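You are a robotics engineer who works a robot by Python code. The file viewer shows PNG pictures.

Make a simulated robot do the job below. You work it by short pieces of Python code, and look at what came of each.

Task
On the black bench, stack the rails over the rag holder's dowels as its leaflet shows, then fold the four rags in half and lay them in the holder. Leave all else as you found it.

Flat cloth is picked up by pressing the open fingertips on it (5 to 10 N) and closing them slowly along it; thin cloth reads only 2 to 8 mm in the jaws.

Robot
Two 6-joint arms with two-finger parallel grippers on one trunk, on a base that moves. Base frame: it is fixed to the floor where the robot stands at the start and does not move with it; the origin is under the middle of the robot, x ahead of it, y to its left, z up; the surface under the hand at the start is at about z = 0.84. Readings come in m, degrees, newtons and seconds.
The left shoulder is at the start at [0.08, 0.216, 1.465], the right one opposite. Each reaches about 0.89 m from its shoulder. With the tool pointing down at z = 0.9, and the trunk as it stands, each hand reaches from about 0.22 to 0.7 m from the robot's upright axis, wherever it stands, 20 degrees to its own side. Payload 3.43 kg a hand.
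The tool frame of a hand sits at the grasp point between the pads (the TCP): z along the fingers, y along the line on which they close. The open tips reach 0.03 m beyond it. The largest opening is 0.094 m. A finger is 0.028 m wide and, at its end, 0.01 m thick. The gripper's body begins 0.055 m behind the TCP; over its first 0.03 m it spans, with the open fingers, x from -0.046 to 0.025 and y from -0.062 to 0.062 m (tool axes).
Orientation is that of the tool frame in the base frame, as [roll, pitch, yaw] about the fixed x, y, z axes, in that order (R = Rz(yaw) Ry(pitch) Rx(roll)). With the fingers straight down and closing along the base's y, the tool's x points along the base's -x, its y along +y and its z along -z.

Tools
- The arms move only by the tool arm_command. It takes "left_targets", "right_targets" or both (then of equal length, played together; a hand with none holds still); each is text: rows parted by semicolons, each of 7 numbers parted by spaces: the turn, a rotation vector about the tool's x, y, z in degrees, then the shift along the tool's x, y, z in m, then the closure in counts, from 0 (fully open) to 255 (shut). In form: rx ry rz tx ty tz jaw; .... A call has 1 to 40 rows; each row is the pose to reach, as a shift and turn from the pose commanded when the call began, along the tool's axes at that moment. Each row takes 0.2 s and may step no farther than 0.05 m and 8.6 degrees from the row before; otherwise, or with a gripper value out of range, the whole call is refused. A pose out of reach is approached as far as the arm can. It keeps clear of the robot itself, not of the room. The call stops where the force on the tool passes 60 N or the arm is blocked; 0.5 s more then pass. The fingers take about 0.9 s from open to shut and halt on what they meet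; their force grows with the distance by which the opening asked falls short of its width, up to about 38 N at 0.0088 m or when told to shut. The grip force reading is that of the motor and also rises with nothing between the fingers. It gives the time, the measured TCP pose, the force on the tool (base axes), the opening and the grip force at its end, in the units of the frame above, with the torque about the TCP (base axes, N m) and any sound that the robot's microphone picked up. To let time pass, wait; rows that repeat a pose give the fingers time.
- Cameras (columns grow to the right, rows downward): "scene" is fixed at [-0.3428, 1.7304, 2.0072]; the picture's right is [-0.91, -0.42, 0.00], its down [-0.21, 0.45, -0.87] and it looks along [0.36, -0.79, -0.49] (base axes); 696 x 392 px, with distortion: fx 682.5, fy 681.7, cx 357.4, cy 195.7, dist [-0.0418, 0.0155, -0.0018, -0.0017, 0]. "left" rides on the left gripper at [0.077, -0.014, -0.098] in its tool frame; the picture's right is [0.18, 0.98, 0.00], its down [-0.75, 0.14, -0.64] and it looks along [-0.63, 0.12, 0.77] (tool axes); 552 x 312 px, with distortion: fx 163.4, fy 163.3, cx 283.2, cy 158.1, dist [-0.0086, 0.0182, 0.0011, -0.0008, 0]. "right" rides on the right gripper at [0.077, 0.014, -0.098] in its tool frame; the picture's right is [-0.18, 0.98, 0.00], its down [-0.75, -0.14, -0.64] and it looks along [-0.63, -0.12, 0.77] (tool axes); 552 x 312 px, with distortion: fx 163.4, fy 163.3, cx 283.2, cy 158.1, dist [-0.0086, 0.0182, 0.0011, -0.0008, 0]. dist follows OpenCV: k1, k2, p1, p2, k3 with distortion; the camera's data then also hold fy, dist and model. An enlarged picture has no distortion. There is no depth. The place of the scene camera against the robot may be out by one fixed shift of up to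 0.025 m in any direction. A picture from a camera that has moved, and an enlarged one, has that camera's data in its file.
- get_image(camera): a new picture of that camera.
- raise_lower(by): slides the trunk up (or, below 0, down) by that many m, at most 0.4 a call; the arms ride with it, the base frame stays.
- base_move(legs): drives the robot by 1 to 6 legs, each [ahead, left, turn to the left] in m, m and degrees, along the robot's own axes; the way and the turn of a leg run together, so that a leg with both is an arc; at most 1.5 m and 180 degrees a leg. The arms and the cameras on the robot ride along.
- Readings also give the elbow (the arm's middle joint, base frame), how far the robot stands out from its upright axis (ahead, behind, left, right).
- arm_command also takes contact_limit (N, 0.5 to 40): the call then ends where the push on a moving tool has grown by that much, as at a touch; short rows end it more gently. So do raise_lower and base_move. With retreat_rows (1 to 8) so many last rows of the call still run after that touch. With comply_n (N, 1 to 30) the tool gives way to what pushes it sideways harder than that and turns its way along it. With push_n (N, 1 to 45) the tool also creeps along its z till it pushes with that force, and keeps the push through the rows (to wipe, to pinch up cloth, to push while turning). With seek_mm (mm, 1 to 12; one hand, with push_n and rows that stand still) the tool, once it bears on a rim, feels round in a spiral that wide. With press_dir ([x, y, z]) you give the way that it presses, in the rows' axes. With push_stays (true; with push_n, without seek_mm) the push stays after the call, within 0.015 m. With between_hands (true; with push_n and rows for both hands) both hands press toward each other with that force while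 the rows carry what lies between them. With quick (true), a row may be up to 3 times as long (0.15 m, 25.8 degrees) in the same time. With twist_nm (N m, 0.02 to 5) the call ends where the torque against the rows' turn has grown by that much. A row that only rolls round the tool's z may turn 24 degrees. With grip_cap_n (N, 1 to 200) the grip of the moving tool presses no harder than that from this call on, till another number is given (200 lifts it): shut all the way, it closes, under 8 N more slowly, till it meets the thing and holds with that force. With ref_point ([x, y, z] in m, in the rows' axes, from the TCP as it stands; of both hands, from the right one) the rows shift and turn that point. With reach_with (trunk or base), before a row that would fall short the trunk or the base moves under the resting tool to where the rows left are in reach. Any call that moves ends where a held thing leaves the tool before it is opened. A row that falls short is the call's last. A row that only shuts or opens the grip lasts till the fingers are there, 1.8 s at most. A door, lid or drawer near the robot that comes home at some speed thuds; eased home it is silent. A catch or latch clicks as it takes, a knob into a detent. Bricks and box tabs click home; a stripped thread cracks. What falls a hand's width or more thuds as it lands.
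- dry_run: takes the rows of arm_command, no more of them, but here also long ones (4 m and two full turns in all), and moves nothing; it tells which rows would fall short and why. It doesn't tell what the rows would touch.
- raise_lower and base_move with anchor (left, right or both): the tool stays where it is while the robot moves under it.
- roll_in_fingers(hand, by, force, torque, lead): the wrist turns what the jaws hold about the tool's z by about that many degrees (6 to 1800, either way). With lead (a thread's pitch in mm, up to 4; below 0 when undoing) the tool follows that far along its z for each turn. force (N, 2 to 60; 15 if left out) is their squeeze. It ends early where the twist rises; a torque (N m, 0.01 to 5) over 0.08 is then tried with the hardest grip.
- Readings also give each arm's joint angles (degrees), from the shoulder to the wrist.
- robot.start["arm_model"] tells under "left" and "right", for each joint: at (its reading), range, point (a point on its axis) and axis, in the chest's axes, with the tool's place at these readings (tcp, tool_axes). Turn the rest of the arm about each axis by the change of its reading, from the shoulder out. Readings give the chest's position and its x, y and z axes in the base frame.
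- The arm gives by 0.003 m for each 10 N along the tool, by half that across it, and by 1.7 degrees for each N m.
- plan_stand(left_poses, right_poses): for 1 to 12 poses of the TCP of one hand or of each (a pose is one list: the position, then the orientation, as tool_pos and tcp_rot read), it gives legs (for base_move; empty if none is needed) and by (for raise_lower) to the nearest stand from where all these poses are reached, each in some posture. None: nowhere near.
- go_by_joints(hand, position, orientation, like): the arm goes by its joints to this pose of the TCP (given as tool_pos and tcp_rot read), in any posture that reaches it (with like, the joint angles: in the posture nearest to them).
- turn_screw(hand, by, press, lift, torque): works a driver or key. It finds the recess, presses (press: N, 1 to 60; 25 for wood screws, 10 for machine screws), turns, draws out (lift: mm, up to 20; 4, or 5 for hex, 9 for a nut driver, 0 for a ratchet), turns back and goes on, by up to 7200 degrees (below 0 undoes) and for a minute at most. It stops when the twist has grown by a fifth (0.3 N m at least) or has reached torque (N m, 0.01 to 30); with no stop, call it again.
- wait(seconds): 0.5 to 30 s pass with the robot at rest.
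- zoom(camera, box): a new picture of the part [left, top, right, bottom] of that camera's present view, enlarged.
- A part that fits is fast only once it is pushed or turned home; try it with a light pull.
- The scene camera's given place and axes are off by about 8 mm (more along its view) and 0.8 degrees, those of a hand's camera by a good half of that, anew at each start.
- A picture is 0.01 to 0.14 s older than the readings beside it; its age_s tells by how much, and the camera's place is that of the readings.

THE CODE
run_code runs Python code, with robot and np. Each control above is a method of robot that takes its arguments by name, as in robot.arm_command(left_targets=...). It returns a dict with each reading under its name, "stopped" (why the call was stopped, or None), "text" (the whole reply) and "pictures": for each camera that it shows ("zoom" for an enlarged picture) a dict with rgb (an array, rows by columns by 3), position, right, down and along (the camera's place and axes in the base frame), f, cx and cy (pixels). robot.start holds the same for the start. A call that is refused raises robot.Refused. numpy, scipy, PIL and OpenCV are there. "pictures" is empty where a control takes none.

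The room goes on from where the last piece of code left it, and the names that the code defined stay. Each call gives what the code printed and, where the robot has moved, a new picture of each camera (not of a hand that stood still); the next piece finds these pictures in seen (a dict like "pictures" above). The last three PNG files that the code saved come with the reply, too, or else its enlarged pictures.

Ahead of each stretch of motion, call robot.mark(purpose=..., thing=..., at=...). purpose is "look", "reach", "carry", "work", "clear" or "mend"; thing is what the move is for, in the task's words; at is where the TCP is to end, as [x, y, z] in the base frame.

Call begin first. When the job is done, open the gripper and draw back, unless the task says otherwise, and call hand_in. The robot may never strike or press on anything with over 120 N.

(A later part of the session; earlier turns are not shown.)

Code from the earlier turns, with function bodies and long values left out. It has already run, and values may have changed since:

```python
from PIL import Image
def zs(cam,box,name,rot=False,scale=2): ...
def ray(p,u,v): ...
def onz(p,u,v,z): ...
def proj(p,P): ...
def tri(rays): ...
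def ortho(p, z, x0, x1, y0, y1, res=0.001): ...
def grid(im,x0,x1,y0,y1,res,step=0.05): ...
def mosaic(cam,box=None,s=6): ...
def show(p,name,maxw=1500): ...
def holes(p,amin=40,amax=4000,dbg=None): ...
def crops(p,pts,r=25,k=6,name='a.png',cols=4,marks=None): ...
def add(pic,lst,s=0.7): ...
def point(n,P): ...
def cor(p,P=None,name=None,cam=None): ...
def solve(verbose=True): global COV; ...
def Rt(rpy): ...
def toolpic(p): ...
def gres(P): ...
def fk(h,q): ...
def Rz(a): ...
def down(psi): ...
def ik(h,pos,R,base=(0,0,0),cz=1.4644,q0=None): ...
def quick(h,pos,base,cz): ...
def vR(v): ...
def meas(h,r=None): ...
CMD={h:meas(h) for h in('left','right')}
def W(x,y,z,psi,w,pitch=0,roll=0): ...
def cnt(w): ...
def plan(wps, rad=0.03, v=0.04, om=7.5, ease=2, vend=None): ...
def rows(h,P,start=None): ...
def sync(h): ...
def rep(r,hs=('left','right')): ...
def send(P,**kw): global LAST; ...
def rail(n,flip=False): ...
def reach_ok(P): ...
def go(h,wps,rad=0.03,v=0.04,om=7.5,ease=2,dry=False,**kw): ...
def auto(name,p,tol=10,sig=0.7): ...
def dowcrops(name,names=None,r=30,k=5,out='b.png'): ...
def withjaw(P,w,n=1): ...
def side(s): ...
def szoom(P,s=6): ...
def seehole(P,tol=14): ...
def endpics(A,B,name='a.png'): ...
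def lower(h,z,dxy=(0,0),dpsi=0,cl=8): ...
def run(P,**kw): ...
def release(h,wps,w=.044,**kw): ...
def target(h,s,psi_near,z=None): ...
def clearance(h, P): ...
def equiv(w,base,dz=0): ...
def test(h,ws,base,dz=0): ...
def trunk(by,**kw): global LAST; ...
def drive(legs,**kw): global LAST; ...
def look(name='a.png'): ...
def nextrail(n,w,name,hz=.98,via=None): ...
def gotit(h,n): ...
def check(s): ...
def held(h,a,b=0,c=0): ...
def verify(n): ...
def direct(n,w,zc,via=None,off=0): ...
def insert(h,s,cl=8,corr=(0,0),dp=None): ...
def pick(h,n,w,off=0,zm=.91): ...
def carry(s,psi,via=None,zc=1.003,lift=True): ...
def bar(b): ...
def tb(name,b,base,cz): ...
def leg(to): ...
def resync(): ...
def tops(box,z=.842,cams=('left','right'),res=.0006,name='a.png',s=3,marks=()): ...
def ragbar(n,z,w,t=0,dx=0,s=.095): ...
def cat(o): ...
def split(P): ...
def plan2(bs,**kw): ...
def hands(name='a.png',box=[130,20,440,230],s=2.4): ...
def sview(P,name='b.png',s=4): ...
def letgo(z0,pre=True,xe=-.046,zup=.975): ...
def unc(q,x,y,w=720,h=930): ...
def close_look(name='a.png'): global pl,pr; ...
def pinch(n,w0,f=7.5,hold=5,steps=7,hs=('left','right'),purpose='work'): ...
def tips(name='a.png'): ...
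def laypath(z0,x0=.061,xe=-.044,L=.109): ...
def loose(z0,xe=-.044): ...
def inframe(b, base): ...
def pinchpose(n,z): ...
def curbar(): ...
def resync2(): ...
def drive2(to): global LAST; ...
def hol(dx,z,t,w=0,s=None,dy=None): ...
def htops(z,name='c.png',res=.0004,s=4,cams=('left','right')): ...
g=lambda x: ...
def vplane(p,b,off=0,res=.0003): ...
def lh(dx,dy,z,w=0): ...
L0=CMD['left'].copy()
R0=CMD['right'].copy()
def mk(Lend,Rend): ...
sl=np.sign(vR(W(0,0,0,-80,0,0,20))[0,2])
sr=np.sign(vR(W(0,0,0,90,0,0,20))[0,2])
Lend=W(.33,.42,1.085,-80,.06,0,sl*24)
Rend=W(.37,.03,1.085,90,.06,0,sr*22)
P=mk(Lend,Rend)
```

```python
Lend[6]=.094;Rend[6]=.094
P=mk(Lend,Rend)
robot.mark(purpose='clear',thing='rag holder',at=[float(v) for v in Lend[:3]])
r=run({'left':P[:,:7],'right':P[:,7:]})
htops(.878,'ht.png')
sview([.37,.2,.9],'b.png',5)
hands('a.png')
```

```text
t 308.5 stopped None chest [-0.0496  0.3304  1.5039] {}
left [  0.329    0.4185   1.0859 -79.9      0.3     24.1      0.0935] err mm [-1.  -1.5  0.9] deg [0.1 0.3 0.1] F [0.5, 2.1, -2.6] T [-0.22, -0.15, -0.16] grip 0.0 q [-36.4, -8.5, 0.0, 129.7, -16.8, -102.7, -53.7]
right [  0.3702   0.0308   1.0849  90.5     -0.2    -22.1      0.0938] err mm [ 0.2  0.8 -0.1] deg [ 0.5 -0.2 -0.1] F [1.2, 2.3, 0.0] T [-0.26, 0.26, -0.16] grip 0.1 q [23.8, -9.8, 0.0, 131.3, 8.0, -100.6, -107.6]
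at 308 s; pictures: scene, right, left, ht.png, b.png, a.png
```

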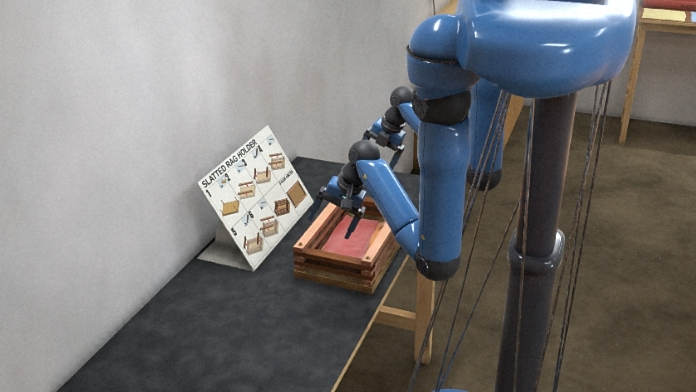

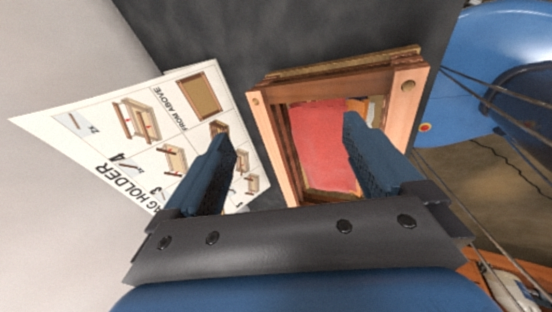

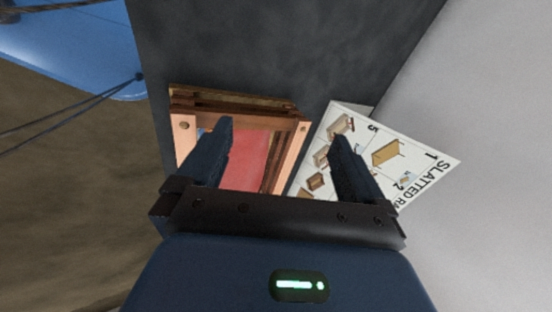

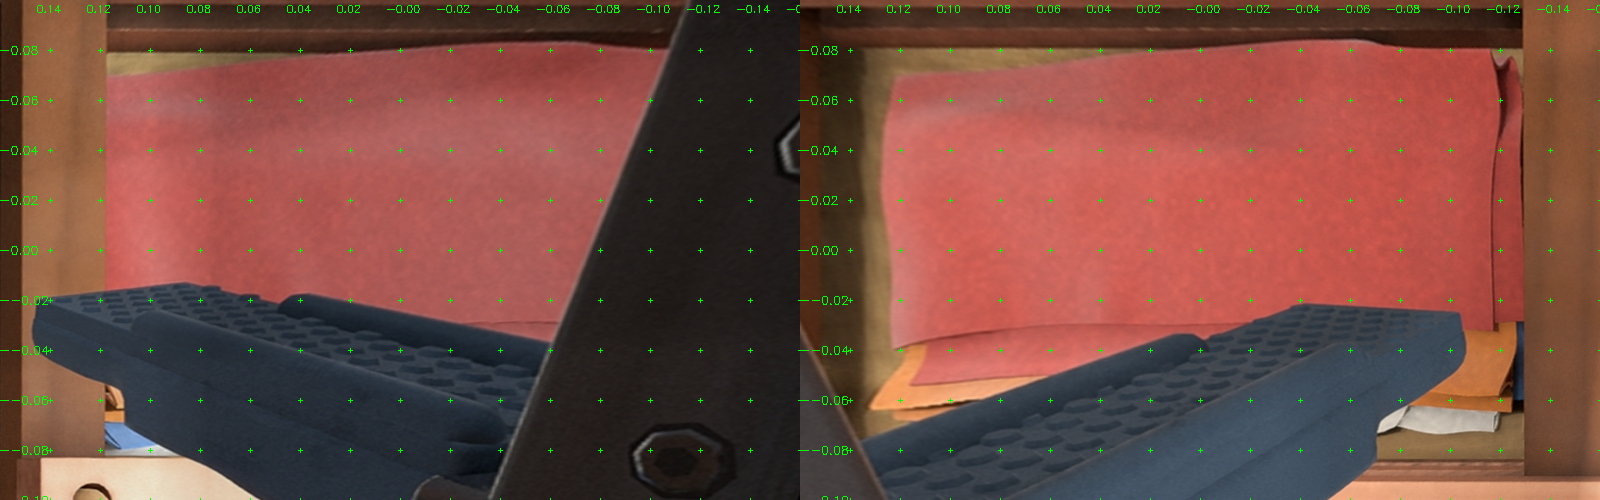

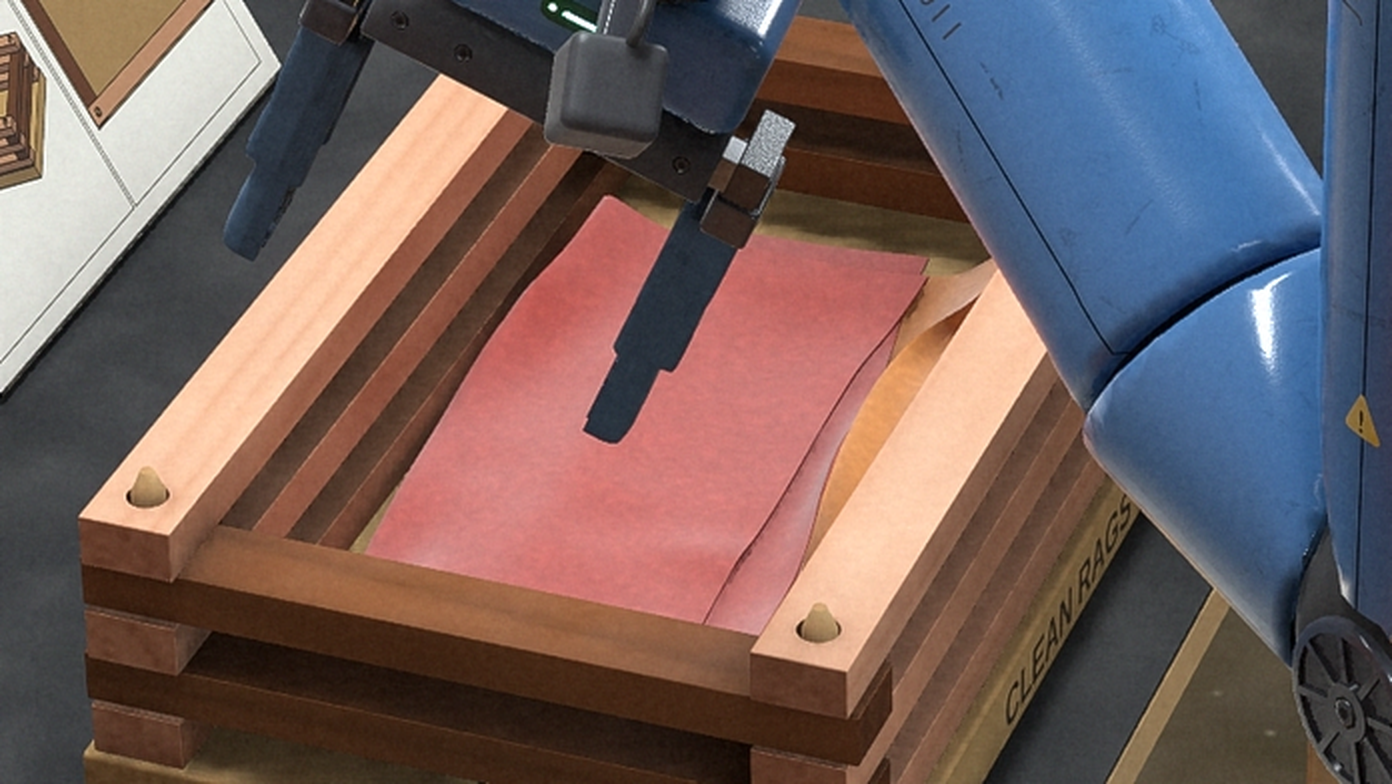

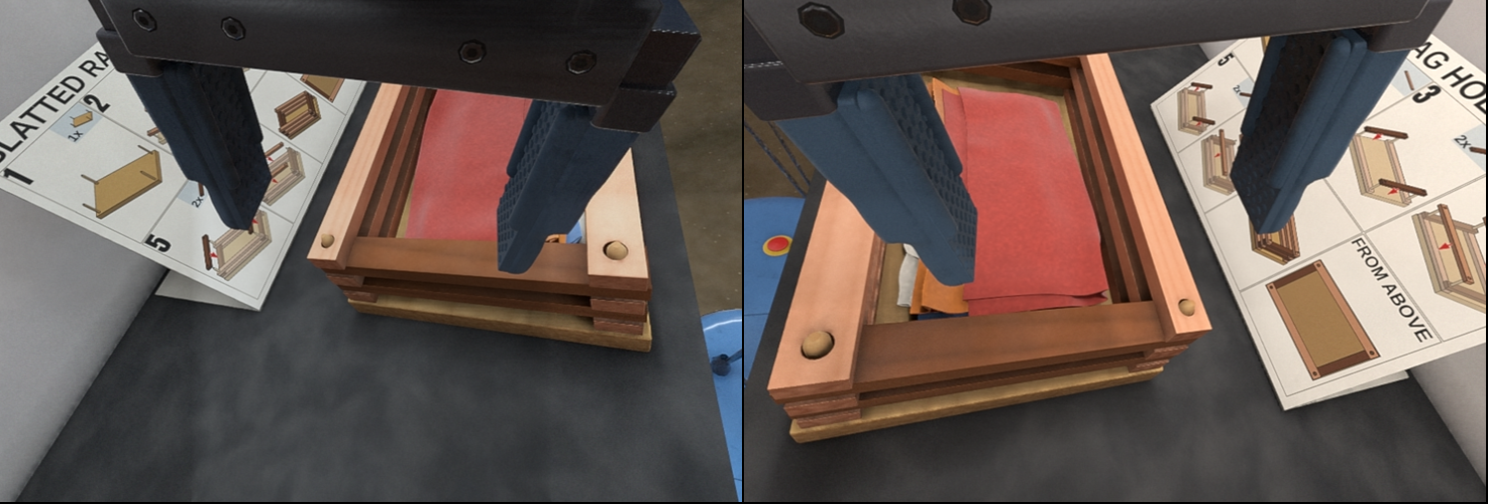

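Request:
hand_in()

```text
Handed in.
```

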